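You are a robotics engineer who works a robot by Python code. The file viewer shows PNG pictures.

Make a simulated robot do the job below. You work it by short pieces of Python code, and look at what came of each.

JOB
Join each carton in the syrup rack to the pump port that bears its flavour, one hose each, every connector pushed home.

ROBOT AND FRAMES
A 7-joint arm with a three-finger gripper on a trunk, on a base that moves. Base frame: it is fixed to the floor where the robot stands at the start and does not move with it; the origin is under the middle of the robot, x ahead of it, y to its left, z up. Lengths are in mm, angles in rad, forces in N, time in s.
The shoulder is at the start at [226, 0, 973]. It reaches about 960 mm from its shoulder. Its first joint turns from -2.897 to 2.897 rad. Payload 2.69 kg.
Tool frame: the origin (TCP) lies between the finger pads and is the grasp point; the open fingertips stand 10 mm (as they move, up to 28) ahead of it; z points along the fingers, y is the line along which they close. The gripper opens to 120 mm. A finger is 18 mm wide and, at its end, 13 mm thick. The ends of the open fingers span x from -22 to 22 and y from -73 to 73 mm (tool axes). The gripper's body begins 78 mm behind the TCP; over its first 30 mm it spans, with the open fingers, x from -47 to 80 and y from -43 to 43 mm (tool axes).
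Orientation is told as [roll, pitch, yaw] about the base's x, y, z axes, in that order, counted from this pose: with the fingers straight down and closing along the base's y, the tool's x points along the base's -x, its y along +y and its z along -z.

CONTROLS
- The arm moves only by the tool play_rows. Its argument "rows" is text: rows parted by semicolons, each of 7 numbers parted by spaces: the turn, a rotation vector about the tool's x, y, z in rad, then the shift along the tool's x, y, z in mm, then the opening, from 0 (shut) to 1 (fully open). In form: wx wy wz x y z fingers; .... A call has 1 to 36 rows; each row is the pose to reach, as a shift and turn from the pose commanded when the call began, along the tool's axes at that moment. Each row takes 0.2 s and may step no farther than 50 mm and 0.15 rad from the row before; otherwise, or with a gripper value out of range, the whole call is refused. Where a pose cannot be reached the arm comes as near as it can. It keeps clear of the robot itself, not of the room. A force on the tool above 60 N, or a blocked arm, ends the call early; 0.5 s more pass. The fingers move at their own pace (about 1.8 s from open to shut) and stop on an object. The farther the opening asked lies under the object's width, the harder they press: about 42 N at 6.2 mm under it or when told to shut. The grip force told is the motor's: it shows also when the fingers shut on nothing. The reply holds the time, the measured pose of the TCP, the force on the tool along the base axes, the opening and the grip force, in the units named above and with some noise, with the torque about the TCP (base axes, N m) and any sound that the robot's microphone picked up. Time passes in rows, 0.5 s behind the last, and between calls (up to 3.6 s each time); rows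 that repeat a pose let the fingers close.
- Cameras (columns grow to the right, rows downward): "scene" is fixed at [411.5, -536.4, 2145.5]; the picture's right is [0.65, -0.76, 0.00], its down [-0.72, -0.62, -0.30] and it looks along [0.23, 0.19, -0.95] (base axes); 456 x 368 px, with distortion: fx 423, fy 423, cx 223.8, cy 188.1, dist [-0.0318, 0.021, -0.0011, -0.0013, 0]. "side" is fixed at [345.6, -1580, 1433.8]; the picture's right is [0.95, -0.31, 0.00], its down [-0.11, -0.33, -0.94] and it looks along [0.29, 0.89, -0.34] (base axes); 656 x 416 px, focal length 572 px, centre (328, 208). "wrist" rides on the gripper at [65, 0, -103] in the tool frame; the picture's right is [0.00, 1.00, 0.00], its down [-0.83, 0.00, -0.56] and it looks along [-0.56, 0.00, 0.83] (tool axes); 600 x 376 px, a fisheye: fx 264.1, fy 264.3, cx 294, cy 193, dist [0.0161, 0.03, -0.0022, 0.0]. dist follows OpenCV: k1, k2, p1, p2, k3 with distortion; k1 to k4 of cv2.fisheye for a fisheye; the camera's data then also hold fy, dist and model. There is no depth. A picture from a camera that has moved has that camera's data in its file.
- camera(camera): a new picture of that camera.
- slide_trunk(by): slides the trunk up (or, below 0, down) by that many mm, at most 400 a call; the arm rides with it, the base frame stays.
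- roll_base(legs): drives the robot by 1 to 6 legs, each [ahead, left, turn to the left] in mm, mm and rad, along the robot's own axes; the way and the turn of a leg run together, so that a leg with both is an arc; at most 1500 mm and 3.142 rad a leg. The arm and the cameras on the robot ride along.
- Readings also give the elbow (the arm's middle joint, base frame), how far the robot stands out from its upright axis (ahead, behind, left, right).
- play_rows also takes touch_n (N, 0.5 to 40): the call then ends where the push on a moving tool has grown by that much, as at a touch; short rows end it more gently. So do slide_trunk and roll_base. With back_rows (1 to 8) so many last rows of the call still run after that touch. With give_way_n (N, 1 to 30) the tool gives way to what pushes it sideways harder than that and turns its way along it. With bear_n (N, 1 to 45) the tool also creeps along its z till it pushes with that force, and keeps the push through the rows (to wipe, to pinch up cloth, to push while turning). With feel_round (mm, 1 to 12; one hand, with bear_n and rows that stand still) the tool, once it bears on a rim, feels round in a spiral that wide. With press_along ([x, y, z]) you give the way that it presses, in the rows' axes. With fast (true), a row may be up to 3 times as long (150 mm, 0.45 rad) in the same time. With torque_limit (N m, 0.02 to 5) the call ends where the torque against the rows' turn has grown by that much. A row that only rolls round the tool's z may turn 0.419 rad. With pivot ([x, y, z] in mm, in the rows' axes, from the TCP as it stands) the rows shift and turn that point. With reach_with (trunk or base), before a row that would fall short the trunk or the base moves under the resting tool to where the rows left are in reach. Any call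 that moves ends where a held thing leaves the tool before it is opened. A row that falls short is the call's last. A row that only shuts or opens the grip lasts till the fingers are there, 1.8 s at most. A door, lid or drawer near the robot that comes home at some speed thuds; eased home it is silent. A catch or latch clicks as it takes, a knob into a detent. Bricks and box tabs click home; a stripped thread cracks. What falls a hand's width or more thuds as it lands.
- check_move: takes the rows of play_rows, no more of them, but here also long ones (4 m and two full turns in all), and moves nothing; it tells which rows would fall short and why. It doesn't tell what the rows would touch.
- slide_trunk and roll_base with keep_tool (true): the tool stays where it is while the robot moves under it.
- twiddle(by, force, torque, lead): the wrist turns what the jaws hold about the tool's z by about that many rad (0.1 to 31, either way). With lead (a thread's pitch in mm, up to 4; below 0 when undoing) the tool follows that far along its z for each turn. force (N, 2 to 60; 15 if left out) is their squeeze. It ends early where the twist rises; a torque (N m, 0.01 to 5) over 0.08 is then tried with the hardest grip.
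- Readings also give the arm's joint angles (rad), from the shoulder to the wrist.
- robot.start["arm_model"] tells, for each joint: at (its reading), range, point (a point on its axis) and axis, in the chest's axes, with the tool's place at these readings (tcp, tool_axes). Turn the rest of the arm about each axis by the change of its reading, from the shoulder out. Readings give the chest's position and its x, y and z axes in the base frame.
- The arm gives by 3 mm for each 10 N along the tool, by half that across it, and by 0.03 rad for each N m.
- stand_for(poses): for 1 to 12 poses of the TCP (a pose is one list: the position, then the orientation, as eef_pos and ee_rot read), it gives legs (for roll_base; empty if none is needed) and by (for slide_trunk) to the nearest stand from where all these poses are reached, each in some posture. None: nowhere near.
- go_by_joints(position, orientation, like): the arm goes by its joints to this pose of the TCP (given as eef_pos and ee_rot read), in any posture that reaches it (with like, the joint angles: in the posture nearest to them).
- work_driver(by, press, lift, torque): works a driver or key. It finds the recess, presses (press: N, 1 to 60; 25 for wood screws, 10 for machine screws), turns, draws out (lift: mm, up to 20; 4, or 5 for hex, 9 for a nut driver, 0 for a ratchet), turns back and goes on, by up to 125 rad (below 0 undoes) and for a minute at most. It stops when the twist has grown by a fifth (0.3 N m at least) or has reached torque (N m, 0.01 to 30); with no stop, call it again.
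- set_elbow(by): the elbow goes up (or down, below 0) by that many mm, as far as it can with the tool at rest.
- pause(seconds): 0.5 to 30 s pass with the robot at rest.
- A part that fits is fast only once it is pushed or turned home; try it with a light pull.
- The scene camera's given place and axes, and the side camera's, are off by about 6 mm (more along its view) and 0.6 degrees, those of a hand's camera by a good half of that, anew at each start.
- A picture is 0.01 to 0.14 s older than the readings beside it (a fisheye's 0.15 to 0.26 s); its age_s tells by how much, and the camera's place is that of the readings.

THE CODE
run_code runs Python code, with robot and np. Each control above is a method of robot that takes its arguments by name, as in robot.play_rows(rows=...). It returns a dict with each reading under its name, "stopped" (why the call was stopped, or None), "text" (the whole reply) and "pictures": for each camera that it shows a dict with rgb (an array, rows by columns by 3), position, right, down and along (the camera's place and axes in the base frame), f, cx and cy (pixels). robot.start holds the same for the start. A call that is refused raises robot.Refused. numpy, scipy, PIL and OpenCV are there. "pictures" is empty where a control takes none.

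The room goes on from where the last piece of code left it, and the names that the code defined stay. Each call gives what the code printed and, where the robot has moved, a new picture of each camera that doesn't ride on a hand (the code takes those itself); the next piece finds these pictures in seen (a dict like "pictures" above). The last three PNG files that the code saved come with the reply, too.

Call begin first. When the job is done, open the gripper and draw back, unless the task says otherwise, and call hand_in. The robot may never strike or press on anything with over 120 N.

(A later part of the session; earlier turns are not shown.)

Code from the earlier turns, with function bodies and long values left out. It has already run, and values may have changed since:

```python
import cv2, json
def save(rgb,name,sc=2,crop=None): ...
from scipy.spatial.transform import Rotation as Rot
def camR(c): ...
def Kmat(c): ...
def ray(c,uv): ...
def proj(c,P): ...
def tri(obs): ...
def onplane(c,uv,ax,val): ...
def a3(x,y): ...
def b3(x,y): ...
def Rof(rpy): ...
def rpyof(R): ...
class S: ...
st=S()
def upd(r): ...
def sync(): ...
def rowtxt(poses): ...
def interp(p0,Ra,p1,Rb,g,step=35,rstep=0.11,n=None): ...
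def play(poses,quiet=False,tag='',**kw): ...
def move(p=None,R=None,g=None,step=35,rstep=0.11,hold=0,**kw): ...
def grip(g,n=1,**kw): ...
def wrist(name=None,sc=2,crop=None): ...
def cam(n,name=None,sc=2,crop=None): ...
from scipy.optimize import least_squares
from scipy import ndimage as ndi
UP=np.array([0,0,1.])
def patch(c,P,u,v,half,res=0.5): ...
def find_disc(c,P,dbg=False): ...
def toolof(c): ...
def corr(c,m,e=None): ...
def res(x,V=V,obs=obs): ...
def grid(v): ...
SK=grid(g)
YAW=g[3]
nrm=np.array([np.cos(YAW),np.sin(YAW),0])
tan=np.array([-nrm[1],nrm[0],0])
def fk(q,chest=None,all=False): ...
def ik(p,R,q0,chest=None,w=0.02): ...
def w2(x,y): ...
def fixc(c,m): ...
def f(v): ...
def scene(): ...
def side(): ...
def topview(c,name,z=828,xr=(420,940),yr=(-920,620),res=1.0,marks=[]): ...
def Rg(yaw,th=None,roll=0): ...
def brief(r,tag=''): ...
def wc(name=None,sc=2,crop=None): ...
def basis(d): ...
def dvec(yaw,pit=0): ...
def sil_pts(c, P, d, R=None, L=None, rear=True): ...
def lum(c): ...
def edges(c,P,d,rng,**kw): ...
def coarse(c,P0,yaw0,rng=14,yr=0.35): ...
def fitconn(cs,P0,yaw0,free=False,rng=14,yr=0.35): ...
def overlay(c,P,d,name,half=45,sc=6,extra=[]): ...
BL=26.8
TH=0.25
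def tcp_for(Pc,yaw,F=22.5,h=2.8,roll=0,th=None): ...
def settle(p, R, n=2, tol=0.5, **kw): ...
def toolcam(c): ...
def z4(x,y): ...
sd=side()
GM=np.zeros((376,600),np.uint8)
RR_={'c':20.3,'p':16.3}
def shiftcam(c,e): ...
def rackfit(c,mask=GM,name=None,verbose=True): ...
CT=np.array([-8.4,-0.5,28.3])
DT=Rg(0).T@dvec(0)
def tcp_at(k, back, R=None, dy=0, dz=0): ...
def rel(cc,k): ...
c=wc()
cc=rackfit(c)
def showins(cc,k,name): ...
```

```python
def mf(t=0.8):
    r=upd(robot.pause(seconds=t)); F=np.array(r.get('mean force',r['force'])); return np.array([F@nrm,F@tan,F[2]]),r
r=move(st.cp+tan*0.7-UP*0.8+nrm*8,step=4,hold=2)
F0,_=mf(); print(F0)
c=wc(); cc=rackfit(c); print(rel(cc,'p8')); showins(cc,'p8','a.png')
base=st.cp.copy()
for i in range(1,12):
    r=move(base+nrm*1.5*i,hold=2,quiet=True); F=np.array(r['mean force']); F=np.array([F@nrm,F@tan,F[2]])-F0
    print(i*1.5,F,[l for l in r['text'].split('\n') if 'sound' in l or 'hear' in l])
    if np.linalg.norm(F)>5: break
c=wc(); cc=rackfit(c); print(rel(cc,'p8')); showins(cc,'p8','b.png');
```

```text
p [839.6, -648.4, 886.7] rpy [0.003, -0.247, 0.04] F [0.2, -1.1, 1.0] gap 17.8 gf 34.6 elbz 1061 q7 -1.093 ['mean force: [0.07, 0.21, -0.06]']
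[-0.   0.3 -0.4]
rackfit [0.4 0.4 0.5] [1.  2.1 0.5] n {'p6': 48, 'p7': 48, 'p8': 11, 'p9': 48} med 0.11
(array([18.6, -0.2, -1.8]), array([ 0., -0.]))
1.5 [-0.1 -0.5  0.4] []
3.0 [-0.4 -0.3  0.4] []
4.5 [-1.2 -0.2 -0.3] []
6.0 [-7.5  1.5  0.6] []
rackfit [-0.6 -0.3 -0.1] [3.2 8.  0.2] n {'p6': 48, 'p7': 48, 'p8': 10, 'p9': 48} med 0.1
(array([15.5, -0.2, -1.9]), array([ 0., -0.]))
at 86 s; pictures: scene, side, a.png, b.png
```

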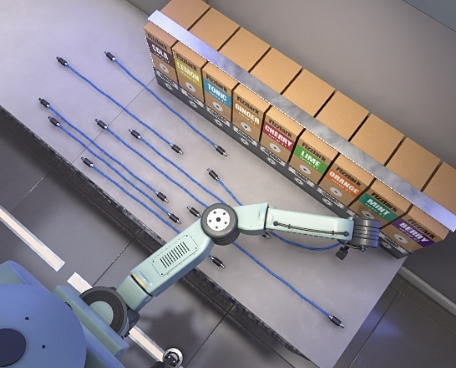

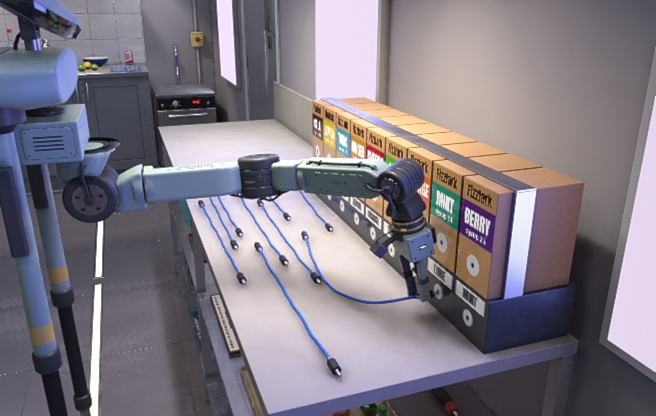

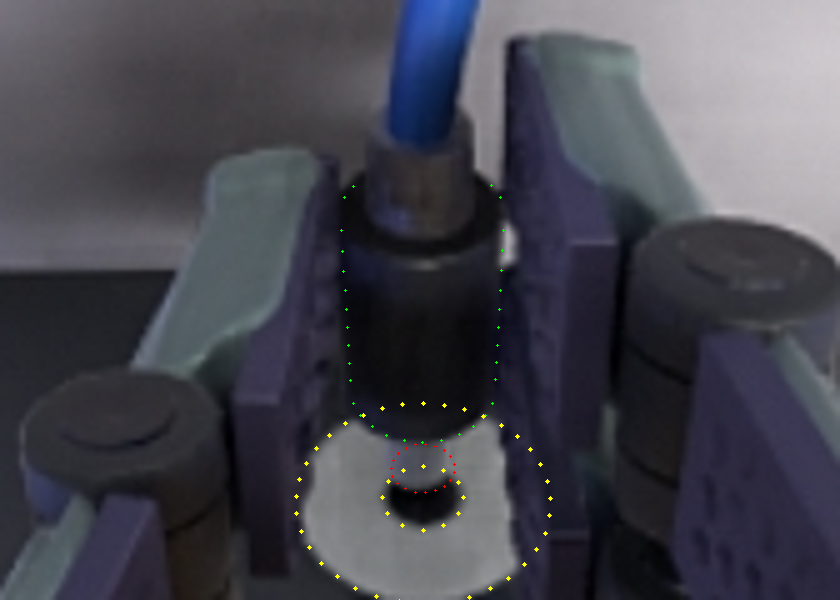

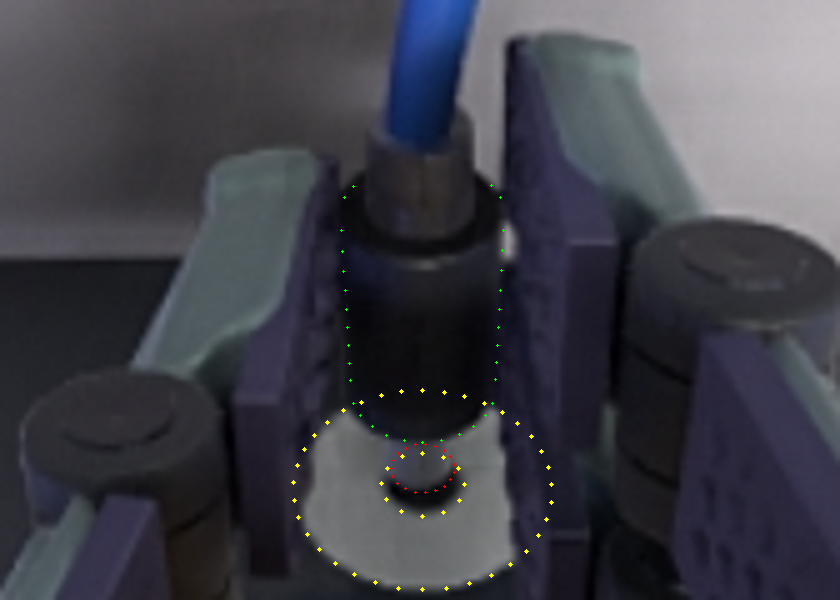

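```python
np.set_printoptions(precision=2)
def snd(r): return [l for l in r['text'].split('\n') if not any(l.startswith(k) for k in ('t:','eef_pos','ee_rot','force:','torque','finger_gap','grasp_force','joint angles','elbow','trunk travel','robot x','stands out','chest','joints allow','mean force'))]
def Fr(r): F=np.array(r.get('mean force',r['force'])); return np.array([F@nrm,F@tan,F[2]])
r=move(st.cp-nrm*3.5,hold=2,quiet=True)
for i in range(3):
    c=wc(); cc=rackfit(c,verbose=False); e,a=rel(cc,'p8'); print(e,a,st.cp,st.p,fk(st.r['joint angles'])[0],st.r['chest position'])
    if abs(e[1]-0.4)<0.3 and abs(e[2])<0.3: break
    r=move(st.cp-tan*(e[1]-0.4)-UP*e[2],hold=3,quiet=True)
showins(cc,'p8','a.png')
base=st.cp.copy()
for i in range(1,12):
    r=move(base+nrm*1.5*i,hold=2,quiet=True); F=Fr(r)-F0
    print(i*1.5,F,snd(r))
    if np.linalg.norm(F)>5: break
c=wc(); cc=rackfit(c); print(rel(cc,'p8')); showins(cc,'p8','b.png');
```

```text
[16.07  0.49 -1.54] [ 0.01 -0.01] [ 842.87 -649.28  887.75] [ 841.8 -649.   886.4] [ 842.83 -650.65  885.98] [126.1, -301.2, 1038.3]
[16.5  -0.04  0.32] [ 0.01 -0.01] [ 842.87 -649.38  889.29] [ 842.5 -650.1  888. ] [ 842.62 -650.52  888.36] [126.0, -301.2, 1038.3]
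[16.48  0.03 -0.75] [ 0.01 -0.01] [ 842.86 -648.94  888.97] [ 842.  -650.9  886.9] [ 842.52 -650.39  887.14] [126.0, -301.2, 1038.3]
1.5 [ 0.15 -0.27 -0.1 ] []
3.0 [-0.   -0.34  0.26] []
4.5 [-1.18  0.56  1.78] []
6.0 [-2.78  0.61  2.61] []
7.5 [-4.04  0.16  2.46] []
9.0 [-3.55  0.37  2.55] []
10.5 [-3.14 -0.26  2.66] []
12.0 [-4.63 -0.59  2.53] []
rackfit [ 0.63 -0.45 -0.82] [-0.16  4.56 -0.88] n {'p6': 48, 'p7': 48, 'p8': 9, 'p9': 48} med 0.11
(array([6.99, 0.59, 0.64]), array([ 0.01, -0.01]))
at 95 s; pictures: scene, side, a.png, b.png
```

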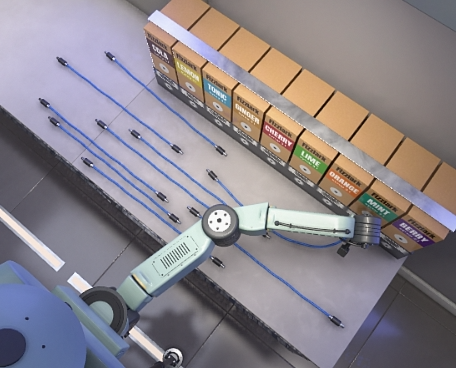

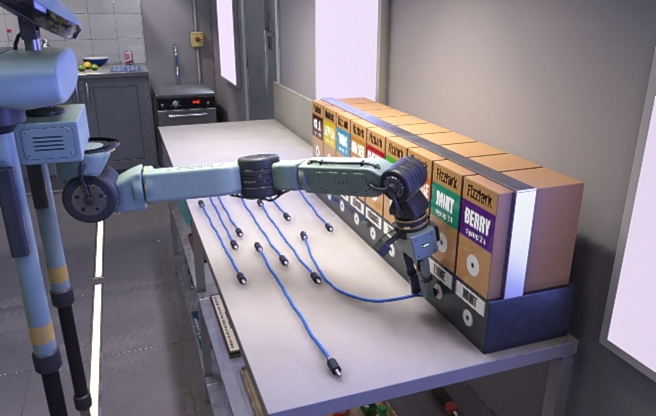

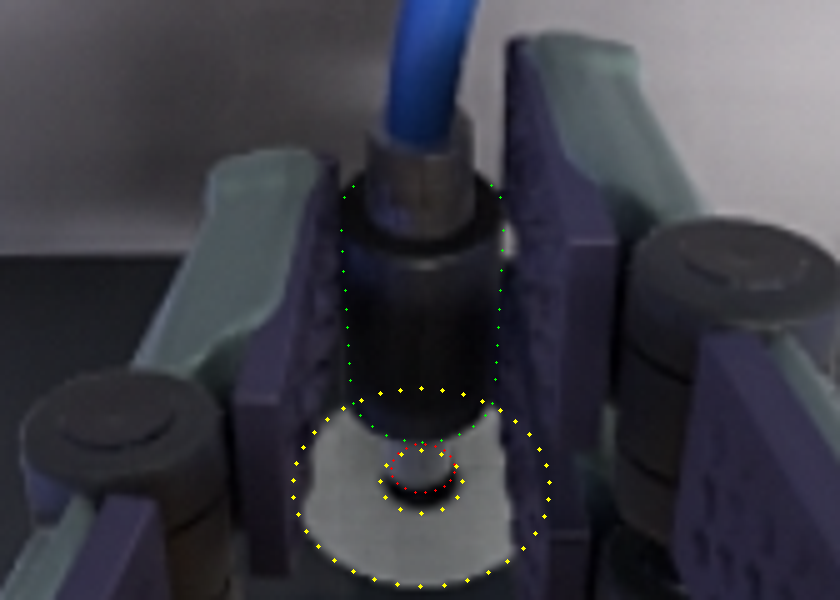

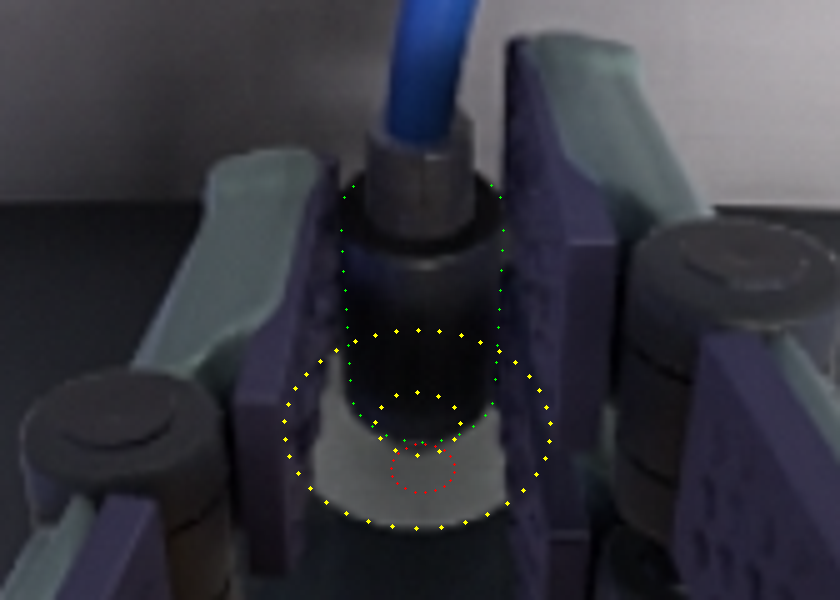

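```python
r=move(st.cp+UP*0.8,hold=2,quiet=True); print(Fr(r)-F0)
base=st.cp.copy()
for i in range(1,14):
    r=move(base+nrm*1.0*i,hold=2,quiet=True); F=Fr(r)-F0
    c=wc(); cc=rackfit(c,verbose=False)
    print(i,F,snd(r),rel(cc,'p8')[0],r['finger_gap'],r['grasp_force'])
    if np.linalg.norm(F)>20 or snd(r): break
showins(cc,'p8','b.png'); save(side()['rgb'],'a.png',8,(370,190,470,330))
```

```text
[-6.84  1.02  2.19]
1 [-7.05  1.93  0.76] [] [6.15 0.53 0.67] 17.8 34.5
2 [-8.57  3.3   1.03] [] [5.67 0.35 0.73] 17.8 34.2
3 [-10.59   3.34   2.35] [] [5.21 0.35 0.68] 17.8 34.3
4 [-11.35   3.38   0.75] [] [4.98 0.29 0.76] 17.8 33.9
5 [-12.62   2.84   0.62] [] [4.63 0.29 0.79] 17.8 34.4
6 [-10.49   2.57   0.23] ['heard: snap'] [1.61 0.54 0.67] 17.8 34.0
at 101 s; pictures: scene, side, b.png, a.png
```

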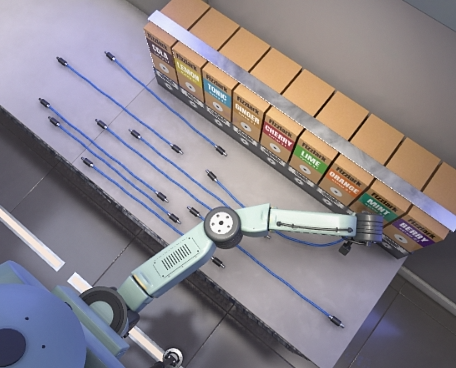

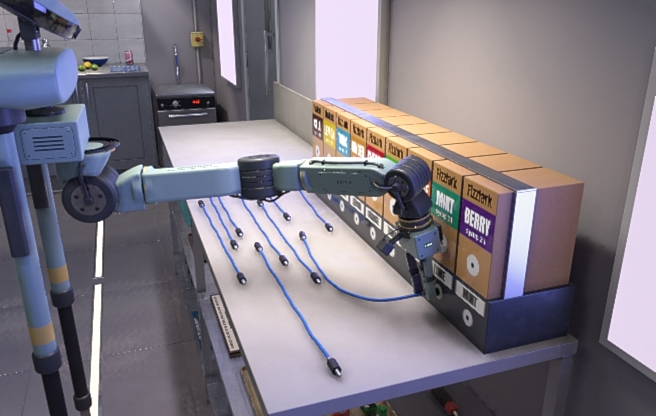

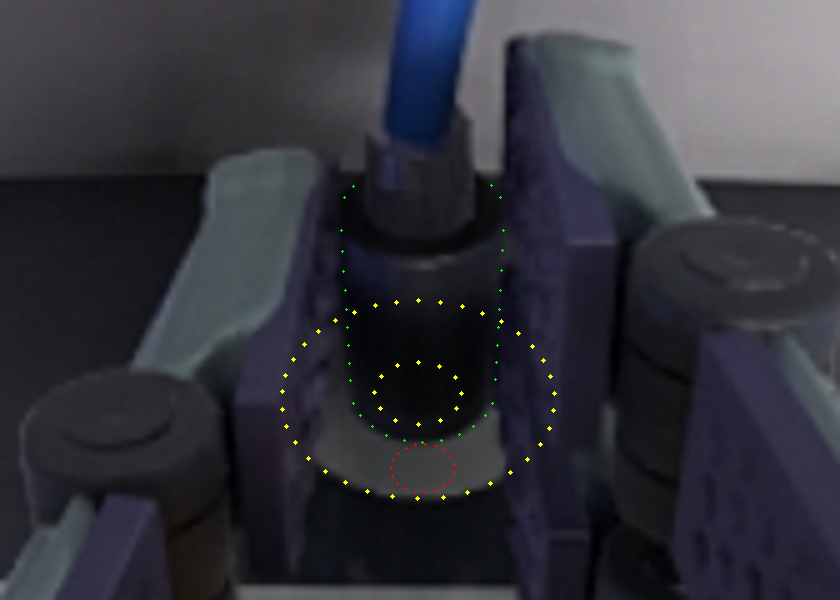

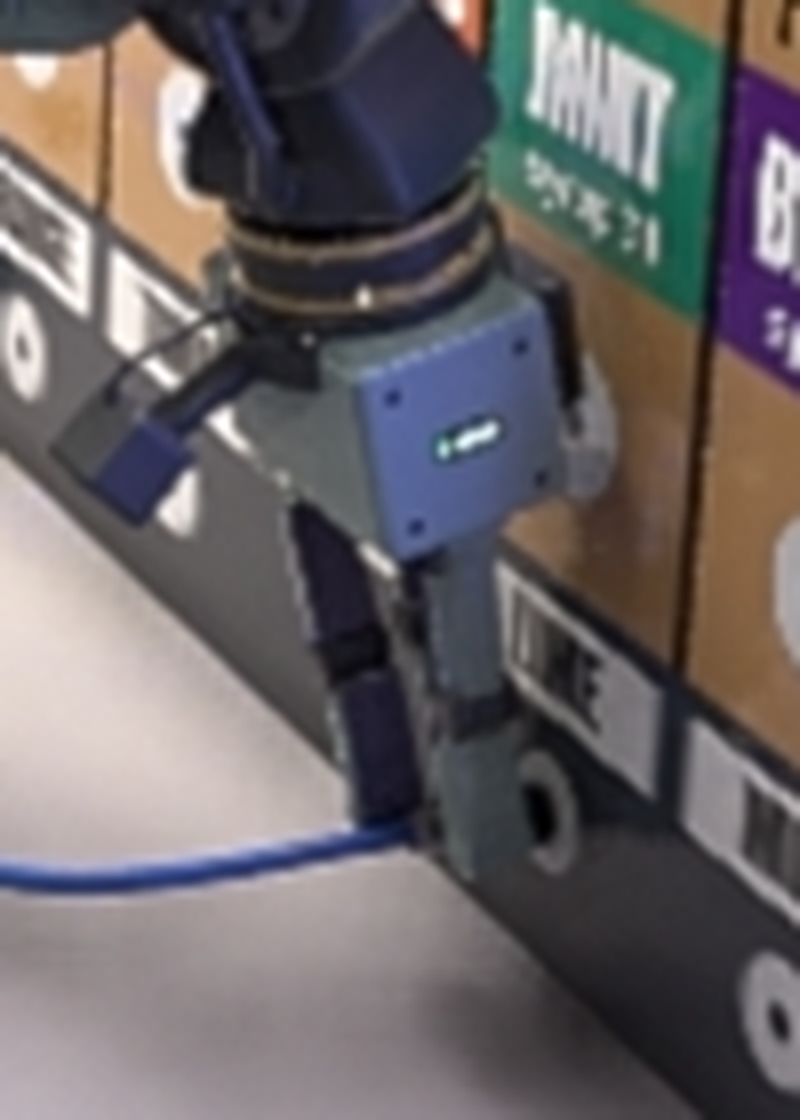

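```python
base=st.cp.copy()
for d in (1,2,0,-2,-3.5,-4.5,-5.5):
    r=move(base+nrm*d,hold=2,quiet=True); F=Fr(r)-F0
    c=wc(); cc=rackfit(c,verbose=False)
    print(d,F,snd(r),rel(cc,'p8')[0],r['finger_gap'],r['grasp_force'])
    if F[0]>3: break
showins(cc,'p8','b.png');
```

```text
1 [-10.14   0.73   0.01] [] [1.23 0.36 0.7 ] 17.8 34.3
2 [-12.06   1.98   0.36] [] [0.6  0.38 0.65] 17.8 34.6
0 [-6.61  0.42  0.29] [] [0.55 0.69 0.59] 17.8 33.9
-2 [-2.04 -1.19 -1.44] [] [0.58 0.37 0.6 ] 17.8 34.1
-3.5 [ 0.68 -2.57 -1.85] [] [0.58 0.42 0.59] 17.8 34.1
-4.5 [ 2.71 -2.79 -0.48] [] [0.58 0.41 0.53] 17.8 34.5
-5.5 [ 6.33 -3.79 -0.6 ] [] [0.6  0.44 0.49] 17.8 34.9
at 106 s; pictures: scene, side, b.png
```

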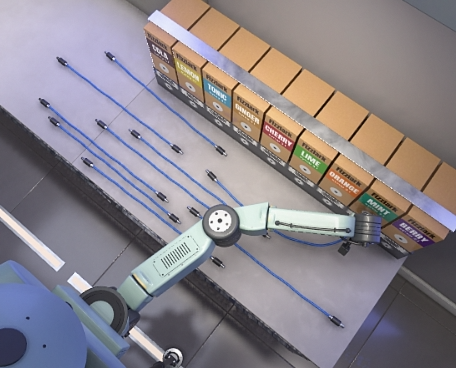

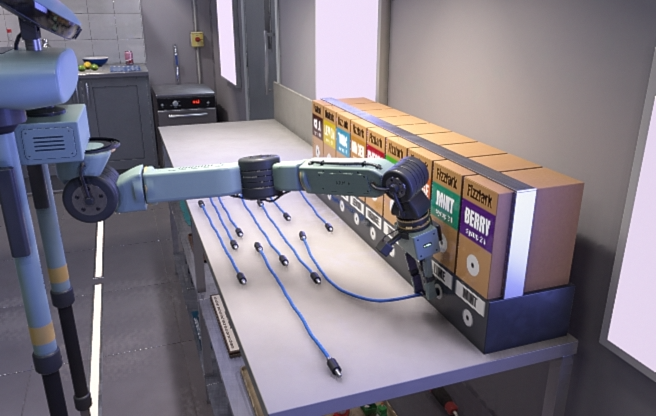

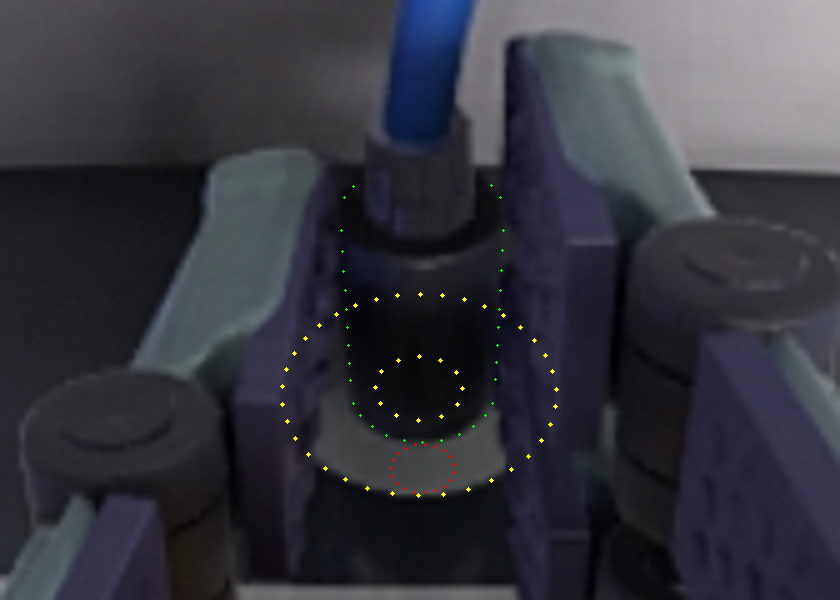

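```python
for d in (1,2.5,3.5,4.5,5.5,6.5):
    r=move(base+nrm*d,hold=2,quiet=True,step=2); F=Fr(r)-F0
    c=wc(); cc=rackfit(c,verbose=False)
    print(d,F,r['torque'],snd(r),rel(cc,'p8')[0],r['finger_gap'],r['grasp_force'])
    if F[0]<-19: break
showins(cc,'p8','b.png');
r=move(base-nrm*2.5,hold=2,quiet=True,step=2); print(Fr(r)-F0)
```

```text
1 [-9.71  1.74  0.15] [0.03, 0.21, 0.02] [] [0.55 0.58 0.63] 17.8 34.5
2.5 [-13.15   3.07  -0.6 ] [0.07, 0.23, 0.06] [] [0.54 0.61 0.63] 17.8 34.0
3.5 [-16.33   4.81  -0.76] [0.08, 0.3, 0.08] [] [0.53 0.65 0.65] 17.8 34.2
4.5 [-18.78   4.43  -0.37] [0.09, 0.34, 0.06] [] [0.5  0.61 0.65] 17.8 34.1
5.5 [-21.99   5.12  -0.67] [0.07, 0.48, 0.07] [] [0.49 0.47 0.61] 17.8 34.2
[-0.33 -0.49 -2.35]
at 111 s; pictures: scene, side, b.png
```

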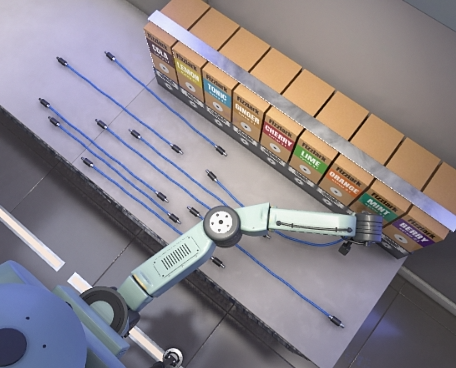

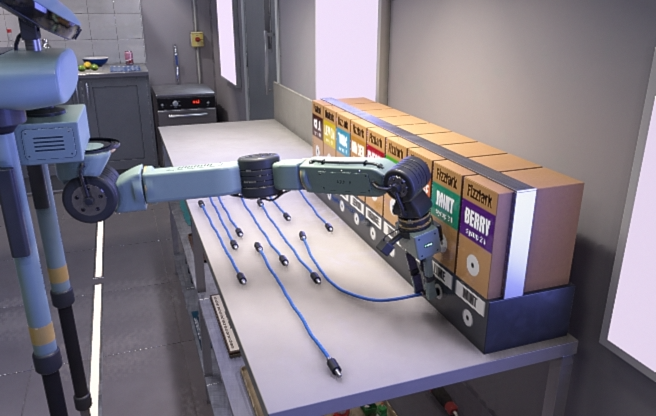

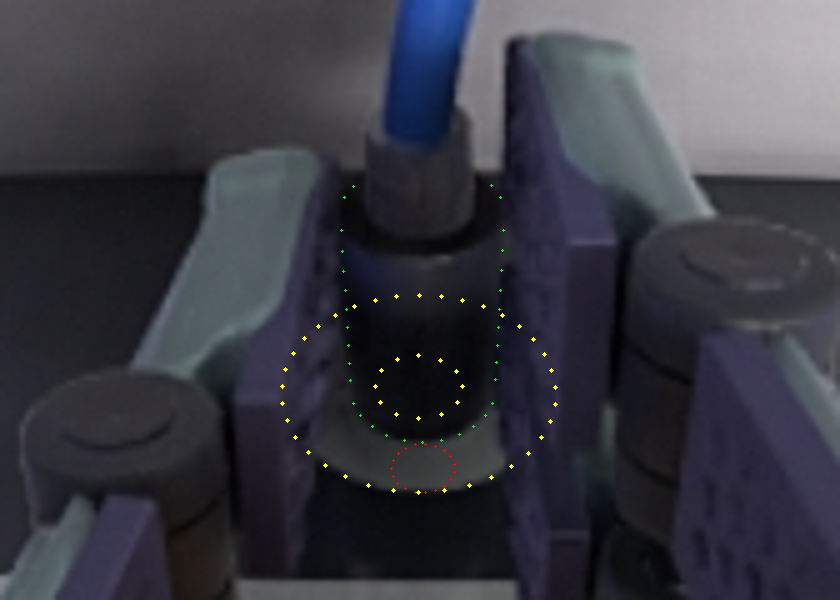

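```python
r=grip(0.27,2)
r=move(st.cp-st.cR[:,2]*35-nrm*8,step=10)
r=move(SK['p8']-nrm*75+UP*75,Rg(YAW,0.05),0.5,hold=2)
c=wc('a.png')
save(side()['rgb'],'b.png',4,(230,170,520,400))
```

```text
p [858.1, -649.4, 889.2] rpy [0.002, -0.245, 0.04] F [-0.3, -1.0, 0.6] gap 31.6 gf 0.2 elbz 1065 q7 -1.018 ['mean force: [0.09, 0.23, -0.63]']
 p [841.0, -650.7, 923.0] rpy [0.001, -0.245, 0.037] F [-0.7, -0.8, -0.2] gap 31.6 gf 0.0 elbz 1078 q7 -1.058 
 p [813.2, -652.7, 937.8] rpy [-0.003, -0.049, 0.038] F [0.7, 0.3, -0.2] gap 60.2 gf 0.0 elbz 1083 q7 -0.998 ['mean force: [-0.37, 0.09, 0.29]']
at 114 s; pictures: scene, side, a.png, b.png
```

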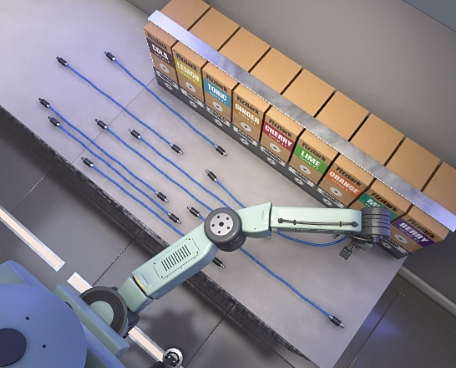

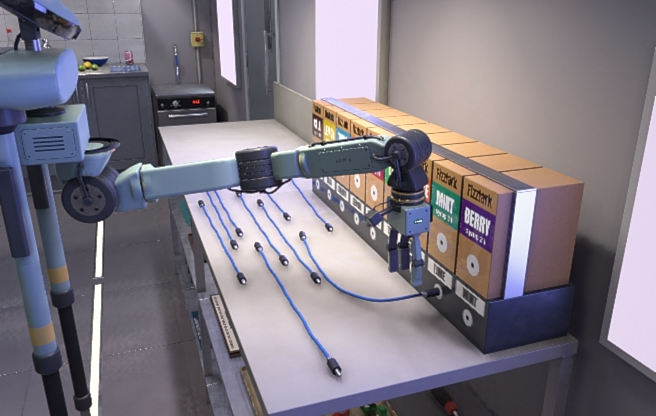

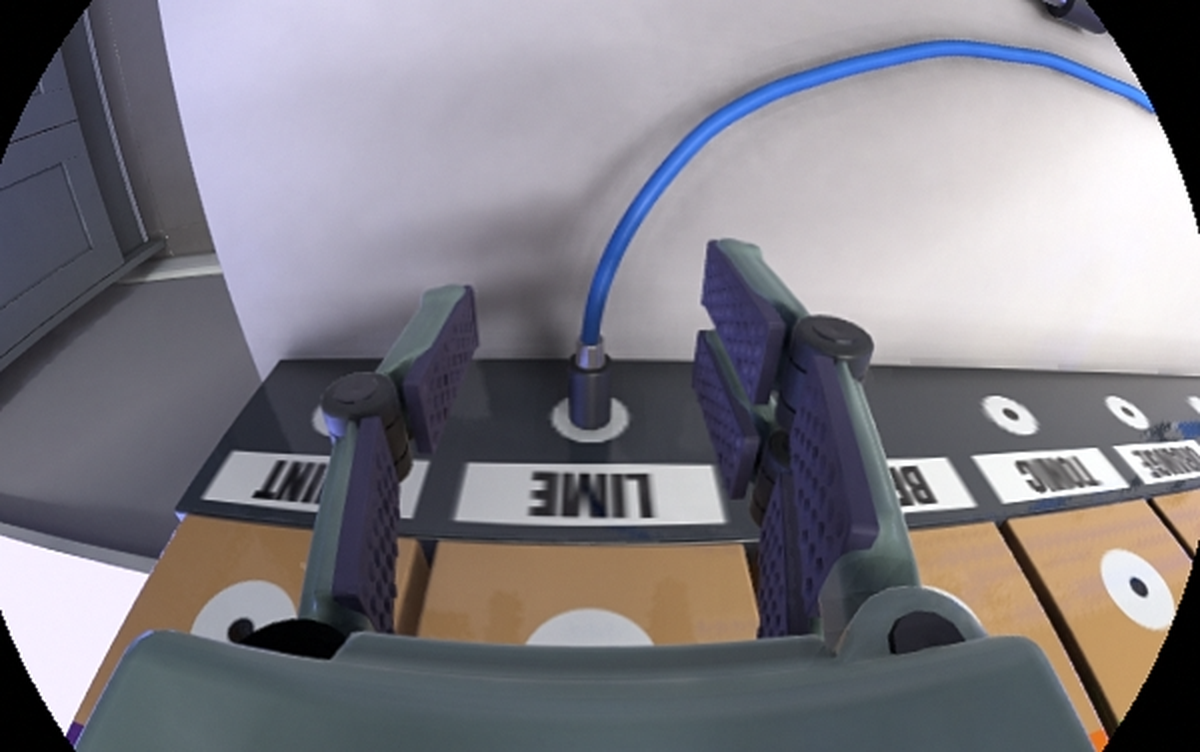

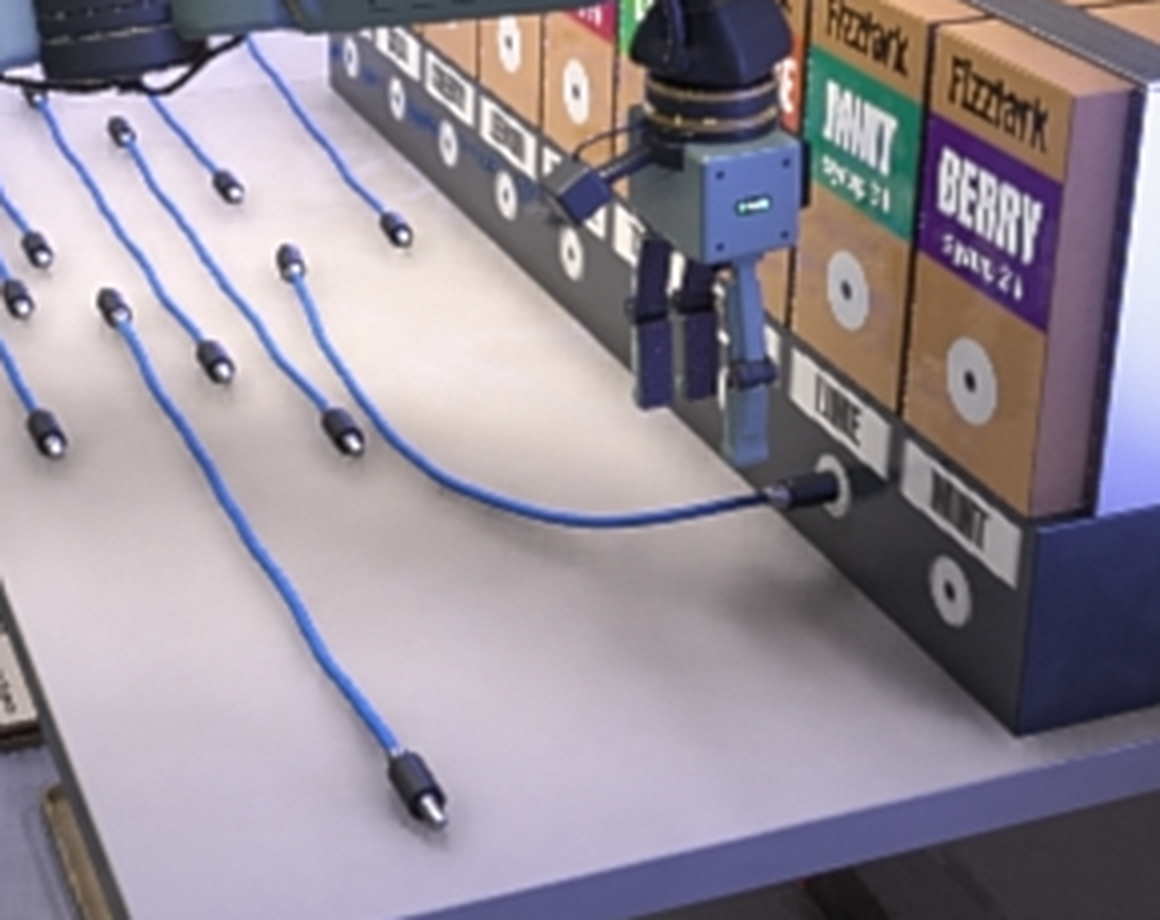

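```python
def play(poses,quiet=False,tag='',**kw):
    for i in range(0,len(poses),36):
        ch=poses[i:i+36]; p0=st.cp.copy()
        r=upd(robot.play_rows(rows=rowtxt(ch),**kw)); st.grip=ch[-1][2]
        if r['stopped']:
            # nearest point of the commanded path to the reading
            path=[(p0,st.cR,0)]+list(ch); best=None
            for a,b in zip(path[:-1],path[1:]):
                d=np.array(b[0])-a[0]; t=np.clip((st.p-a[0])@d/max(d@d,1e-9),0,1); q=a[0]+t*d; e=np.linalg.norm(q-st.p)
                if best is None or e<best[0]: best=(e,q,b[1])
            if best[0]<5 and np.linalg.norm(Rot.from_matrix(best[2].T@st.R).as_rotvec())<0.02: st.cp,st.cR=best[1],best[2]
            else: sync()
            break
        st.cp=np.array(ch[-1][0],float); st.cR=ch[-1][1].copy()
        if np.linalg.norm(st.cp-p0)>25:
            e=st.p-st.cp; w=Rot.from_matrix(st.R@st.cR.T).as_rotvec()
            if np.linalg.norm(e)>8 or np.linalg.norm(w)>0.04: print('!! pose off by',e,w,snd(r))
            else: st.cp=st.cp+0.25*e; st.cR=Rot.from_rotvec(0.3*w).as_matrix()@st.cR
    if not quiet or (r['stopped'] and 'touch_n' not in kw): brief(r,tag)
    elif [l for l in snd(r) if 'as much as was asked' not in l]: print('  ',snd(r))
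    return r
def base(dx=0,dy=0,**kw):
    e=st.cp-st.p; Q=st.cR@st.R.T
    r=upd(robot.roll_base(legs=[[dx,dy,0]],**kw)); sync(); print('base',r['robot x, y, heading'],r['eef_pos'],snd(r)); return r
ZC=853.9; GO=0.25; GC=0.10
def wrap(a): return (a+np.pi)%(2*np.pi)-np.pi
def look_conn(P,yaw,rng=14,yr=0.35,name='a.png',z=None):
    c=wc()
    if z is not None: c=shiftcam(c,np.r_[0,0,z-c['tp2'][2],0,0,0])
    v,sc,e=fitconn([c],P[:2],yaw,rng=rng,yr=yr); Pn=v[[0,1,3]]
    print('  conn',Pn,'yaw %.3f score %.2f res %.2f'%(v[2],sc,e))
    if name: overlay(c,Pn,dvec(v[2]),name,half=70,sc=4)
    return c,Pn,v[2],sc,e
def hover(P,yaw,h=50,roll=0,name='a.png',rng=14,yr=0.35):
    p,R=tcp_for(np.array([P[0],P[1],828.5]),yaw,roll=roll)
    r=move(p+[0,0,h],R,GO,hold=2,quiet=True)
    c,Pn,yw,sc,e=look_conn(P,yaw,rng,yr,name); st.tgt=(Pn,yw); st.roll=roll; save(c['rgb'],'b.png')
    return sc>0.25 and e<0.5
def pick(XT=-8.4):
    global CT,DT
    Pn,yw=st.tgt; roll=st.roll
    p,R=tcp_for(Pn,yw,F=22.0,roll=roll); p[2]=ZC+abs(roll)*20
    r=move(p+[0,0,22],R,GO,hold=1,quiet=True)
    c,Pn,yw2,sc,e=look_conn(Pn,yw,5,0.07,None)
    yw=(yw+yw2)/2; R=Rg(yw,roll=roll)
    def corr_xy(c,Pn,zc):
        tp=c['tp2'].copy(); tp[2]=zc; q=c['tR2'].T@(Pn-tp)
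        d=dvec(yw); l=np.cross(UP,d)
        return d*(-(q[0]-XT))/np.cos(TH)+l*(q[1]+0.4),q
    dxy,q=corr_xy(c,Pn,p[2])
    r=move(np.r_[(st.cp+dxy)[:2],p[2]+4],R,hold=1,step=8,touch_n=4,quiet=True)
    if r['stopped']: print('early touch',st.p,r['force']); wc('a.png',4,(200,80,400,230)); return False
    for it in range(3):
        r=move(st.cp-[0,0,9],step=0.7,touch_n=3.5,quiet=True)
        if not r['stopped']: print('no table touch'); return False
        upd(robot.pause(seconds=0.5))
        c=wc(); zt=(c['tp2'][2]+st.p[2])/2
        zc=ZC if roll==0 else zt
        c=shiftcam(c,np.r_[0,0,zc-c['tp2'][2],0,0,0]); v,sc,e=fitconn([c],Pn[:2],yw,rng=4,yr=0.07); Pn=v[[0,1,3]]
        dxy,q=corr_xy(c,Pn,zc); print('  touch z %.1f'%zt,'tool',q,'dyaw %.3f sc %.2f res %.2f'%(v[2]-yw,sc,e))
        if abs(zt-ZC)>3+abs(roll)*25: print('touch height odd'); overlay(c,Pn,dvec(v[2]),'a.png',half=70,sc=4); return False
        if -1.0<q[0]-XT<0.5 and abs(q[1]+0.4)<1.6: break
        r=move(st.cp+[0,0,2.5],quiet=True); r=move(st.cp+dxy,hold=1,quiet=True)
    r=grip(GC,2,quiet=True)
    CT=np.array([q[0],-0.5,q[2]]); DT=Rg(0).T@dvec(0)
    r=move(st.cp+[0,0,15],step=5,hold=2,quiet=True)
    c=wc(); st.held=c; overlay(c,c['tp2']+c['tR2']@CT,c['tR2']@DT,'a.png',half=60,sc=5)
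    print('held: gap',r['finger_gap'],'gf',r['grasp_force'],'CT',CT)
    return 16<r['finger_gap']<19.5
r=move([760,-600,960],Rg(-0.6),GO)
hover([685,-446],-1.535)
```

```text
p [759.0, -599.0, 959.1] rpy [0.003, -0.251, -0.601] F [0.3, -1.1, -0.1] gap 30.0 gf 0.1 elbz 1071 q7 -0.651 
  conn [ 683.29 -444.42  828.5 ] yaw -1.543 score 0.48 res 0.18
at 119 s; pictures: scene, side, a.png, b.png
```

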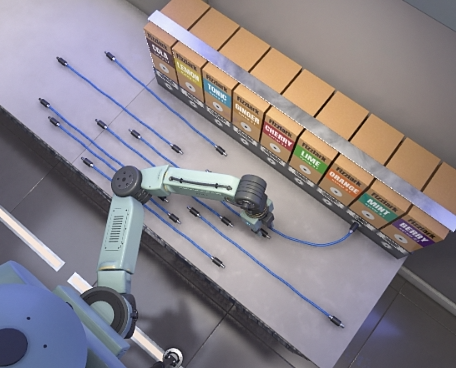

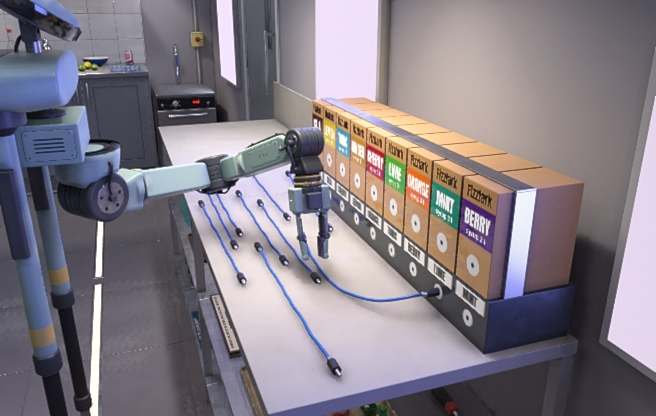

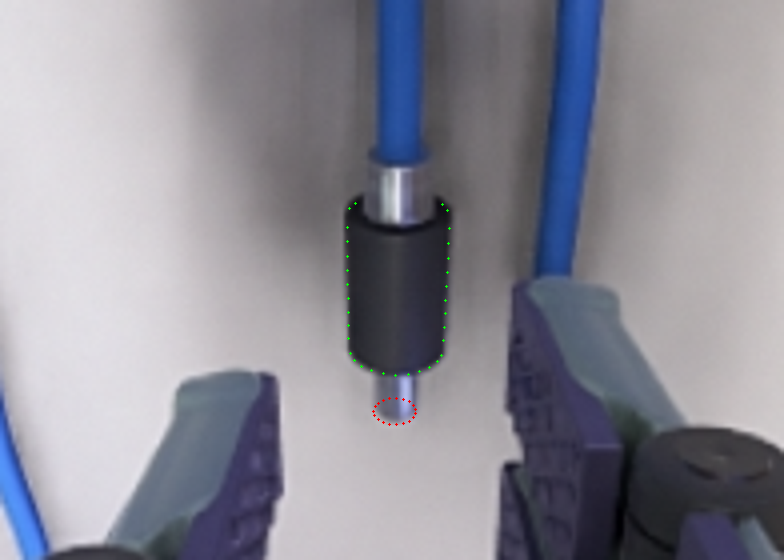

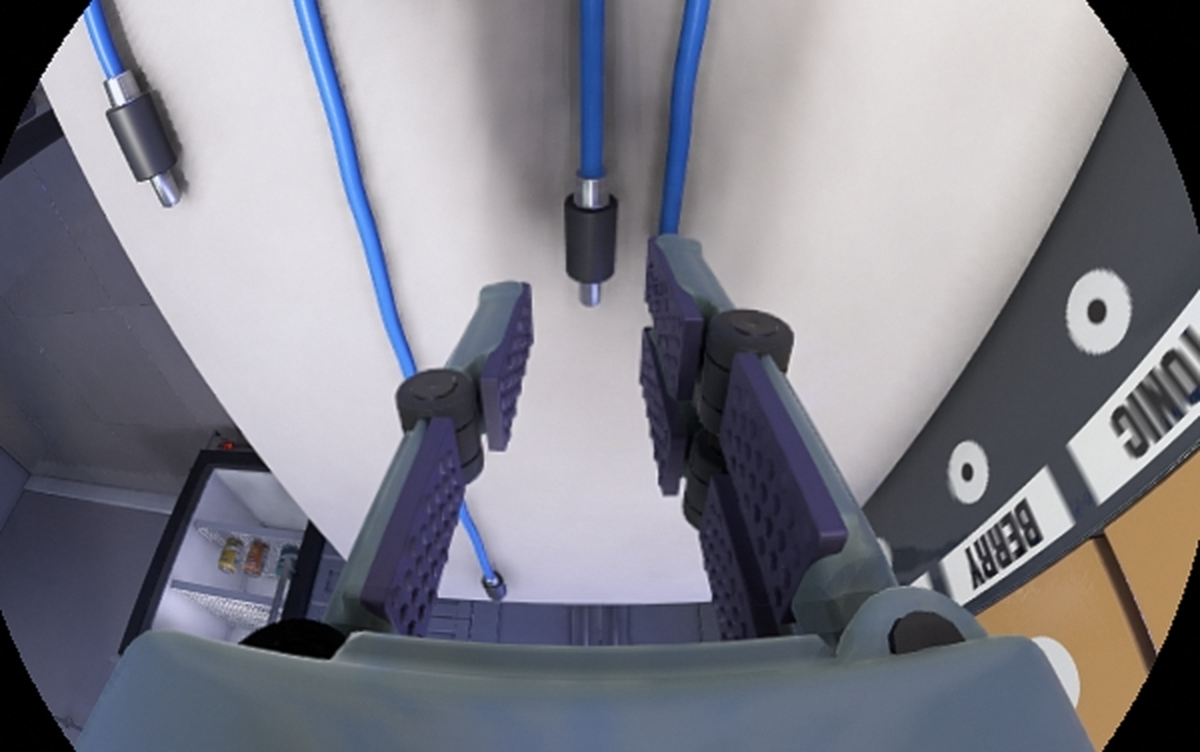

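```python
GO=0.195
ok=pick(); print(ok)
```

```text
conn [ 683.53 -444.95  828.5 ] yaw -1.541 score 0.48 res 0.17
  touch z 854.1 tool [-7.6  -1.01 28.16] dyaw -0.001 sc 0.48 res 0.14
  touch z 853.3 tool [-9.75 -0.59 28.74] dyaw 0.003 sc 0.49 res 0.20
  touch z 852.9 tool [-8.11 -0.03 28.28] dyaw 0.006 sc 0.48 res 0.20
held: gap 17.9 gf 34.2 CT [-8.11 -0.5  28.28]
True
at 133 s; pictures: scene, side, a.png
```

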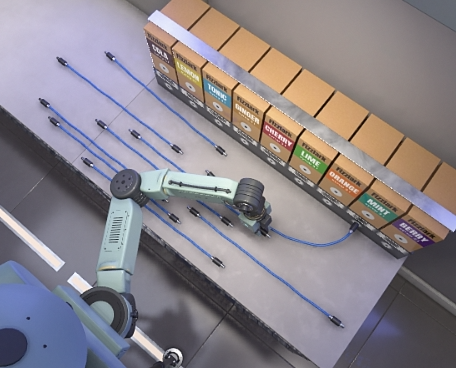

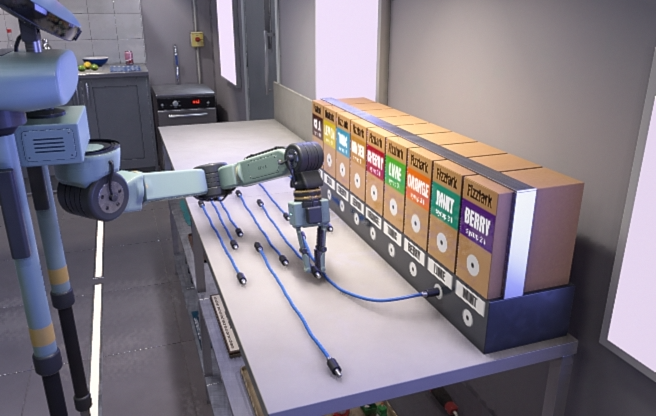

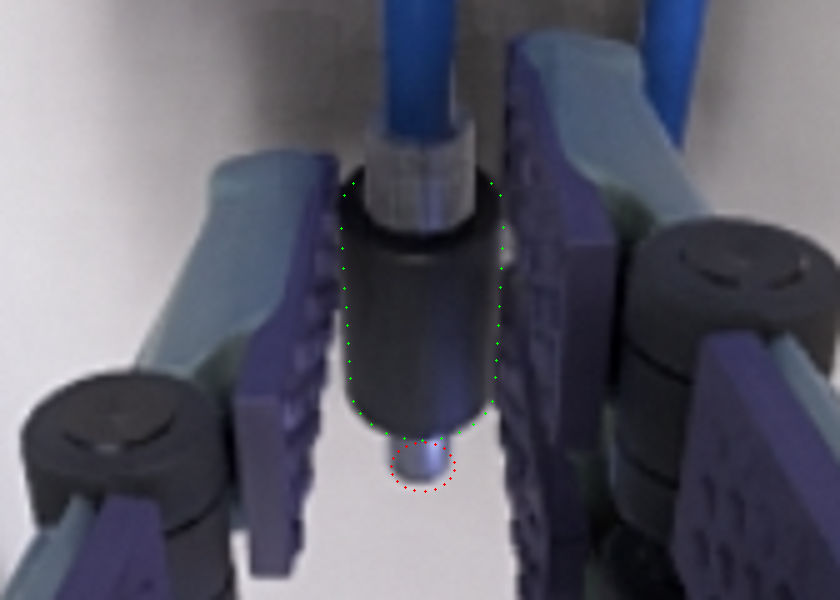

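```python
REL0=np.array([0.5,0.45,0.65])
def meas(k,name=None):
    c=wc(); cc=rackfit(c,verbose=False); e,a=rel(cc,k)
    if name: showins(cc,k,name)
    return e,a,cc
def align(k,back=17.5,name='a.png'):
    R=Rg(YAW)
    r=move(tcp_at(k,40,dy=REL0[1],dz=REL0[2]),R,step=15,hold=2,quiet=True)
    e,a,cc=meas(k); print('  far',e,a,cc['nfit'])
    if abs(e[0]-40)>6 or np.abs(e[1:]).max()>6 or cc['nfit']<25: showins(cc,k,name); print('odd fit'); return False
    R=Rot.from_rotvec(UP*(-a[0]*0.7+0.004)).as_matrix()@st.cR
    r=move(st.cp+nrm*(e[0]-back-3)-tan*(e[1]-REL0[1])-UP*(e[2]-REL0[2]),R,step=6,hold=3,quiet=True)
    for i in range(5):
        e,a,cc=meas(k); print('  near',e,a,cc['nfit'])
        d=e-[back,REL0[1],REL0[2]]
        if abs(d[1])<0.45 and abs(d[2])<0.45 and abs(d[0])<1.5: break
        r=move(st.cp+nrm*max(d[0],0)*0.8-tan*d[1]*0.75-UP*d[2]*0.75,hold=3,quiet=True)
    showins(cc,k,name); st.F0=mf()[0]; return True
def push(k,name='b.png'):
    F0=st.F0; snapped=False; last=None; still=0
    for i in range(40):
        stp=1.5 if (last is None or last>7) else 1.2
        r=move(st.cp+nrm*stp,hold=2,quiet=True); F=Fr(r)-F0
        if any('snap' in l for l in snd(r)): snapped=True
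        e,a,cc=meas(k); print('  ',i,'F',F.round(1),'rel',e,'gap',r['finger_gap'],'SNAP' if any('snap' in l for l in snd(r)) else '')
        if e[0]>12.5 and F[0]<-7: print('on the rim'); showins(cc,k,name); move(st.cp-nrm*5,hold=2,quiet=True); return False
        if abs(F[1])>3 or abs(F[2])>2:
            move(st.cp+tan*np.clip(F[1]*0.12,-.6,.6)*(abs(F[1])>3)+UP*np.clip(F[2]*0.2,-.7,.7)*(abs(F[2])>2),quiet=True)
        if snapped and F[0]<-19: break
        if F[0]<-27 or r['finger_gap']<16: print('too hard or lost'); showins(cc,k,name); return False
        last=e[0]
    print('  torque',r['torque']); seat=e[0]; showins(cc,k,name)
    r=move(st.cp+nrm*(F[0]*0.33-0.6),step=2,hold=2,quiet=True); F=Fr(r)-F0
    for i in range(4):
        if F[0]>3: break
        r=move(st.cp-nrm*0.8,hold=2,quiet=True); F=Fr(r)-F0
    e,a,cc=meas(k); print('  pull',F.round(1),'rel',e,'moved %.2f'%(e[0]-seat))
    r=move(st.cp+nrm*F[0]*0.35,hold=1,quiet=True)
    return snapped and e[0]-seat<0.4 and seat<1.5
def release(up=45,g=0.26):
    r=grip(g,2,quiet=True)
    r=move(st.cp-st.cR[:,2]*up-nrm*8,step=10,quiet=True)
    r=move(st.cp-nrm*40+UP*15,step=20)
r=move([683,-450,900],step=15,quiet=True)
r=move([685,-770,900],Rg(-1.45),step=20,quiet=True)
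r=move(tcp_at('p9',80,dz=15),Rg(YAW),step=12,rstep=0.08)
ok=align('p9'); topview(scene(),'c.png');
```

```text
p [783.3, -762.8, 904.0] rpy [0.003, -0.255, 0.034] F [0.1, -0.2, -0.5] gap 17.9 gf 34.5 elbz 1067 q7 -1.161 
  far [38.77 -0.29  0.39] [ 0.01 -0.  ] 104
   ['out of reach, approached as far as the arm can: row 3 (row 3: the arm is stretched; short by 3.0 mm and 0.0 rad)']
  near [28.15  0.33  1.36] [ 0. -0.] 94
   ['out of reach, approached as far as the arm can: row 1 (row 1: the arm is stretched; short by 7.0 mm and 0.0 rad)']
  near [26.51  1.19  1.7 ] [ 0.01 -0.  ] 94
   ['out of reach, approached as far as the arm can: row 1 (row 1: the arm is stretched; short by 6.0 mm and 0.0 rad)']
  near [26.44  1.1   0.89] [ 0.01 -0.  ] 96
   ['out of reach, approached as far as the arm can: row 1 (row 1: the arm is stretched; short by 6.0 mm and 0.0 rad)']
  near [25.56  1.97  0.84] [ 0.01 -0.  ] 95
   ['out of reach, approached as far as the arm can: row 1 (row 1: the arm is stretched; short by 6.0 mm and 0.0 rad)']
  near [24.7   2.69  0.74] [ 0.01 -0.  ] 93
   ['out of reach, approached as far as the arm can: row 1 (row 1: the arm is stretched; short by 6.0 mm and 0.0 rad)']
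at 147 s; pictures: scene, side, a.png, c.png
```

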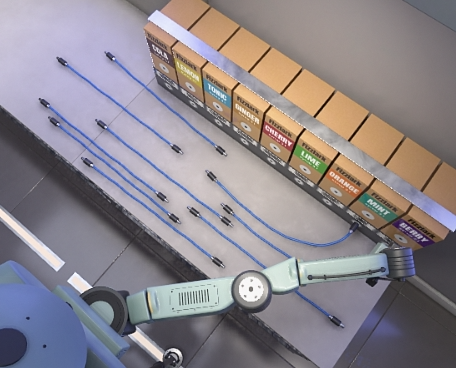

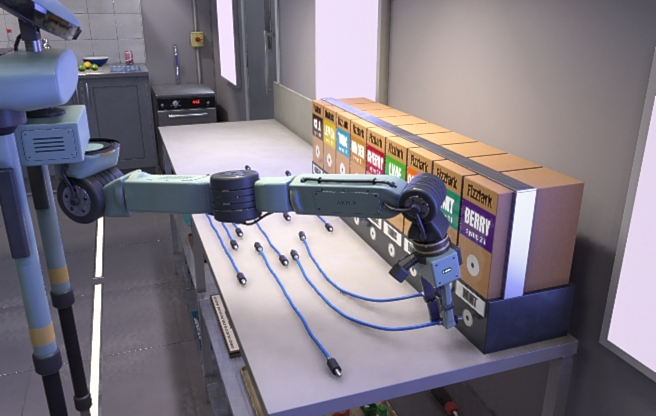

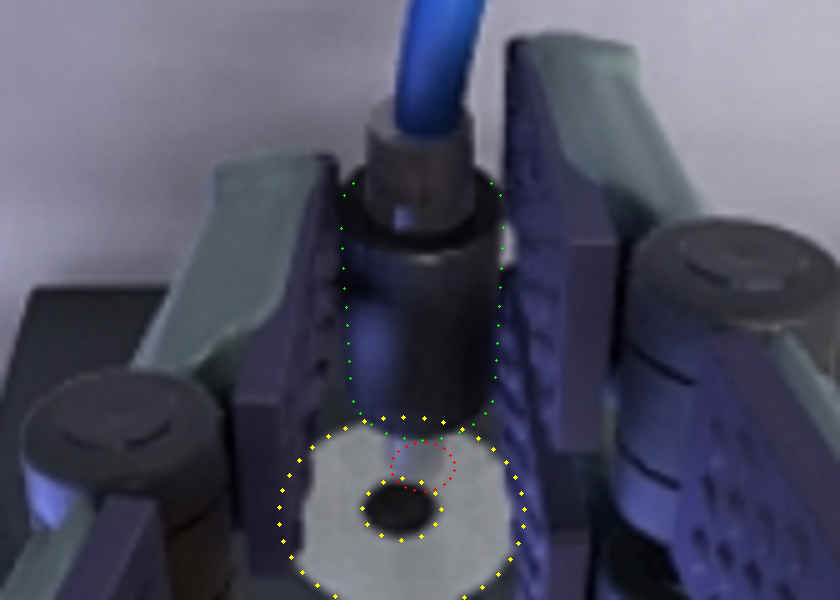

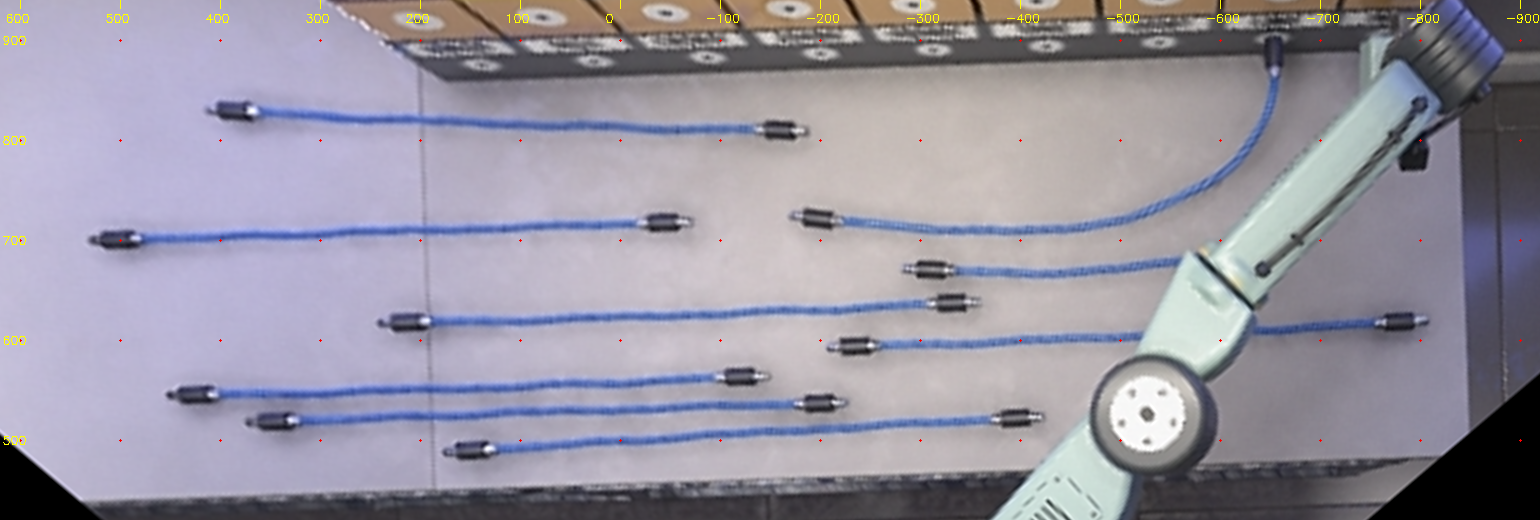

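```python
sync()
r=move(st.cp-nrm*35,Rg(YAW),step=10)
r=base(0,-250,keep_tool=True)
ok=align('p9')
```

```text
p [801.4, -757.2, 889.0] rpy [-0.002, -0.255, 0.027] F [0.4, -0.3, -0.2] gap 17.9 gf 34.1 elbz 1061 q7 -1.101 
base [0.0, -554.8, 0.005] [805.5, -758.6, 889.0] []
  far [40.31 -0.99  1.22] [-0.  0.] 103
  near [21.06  0.75  1.12] [0.01 0.  ] 92
  near [17.77 -0.11  1.31] [0.01 0.  ] 93
  near [17.79  0.04  1.26] [0.01 0.  ] 92
  near [17.91  1.09 -0.21] [0.01 0.  ] 96
  near [17.83  1.11 -0.17] [0.01 0.  ] 96
at 162 s; pictures: scene, side, a.png
```

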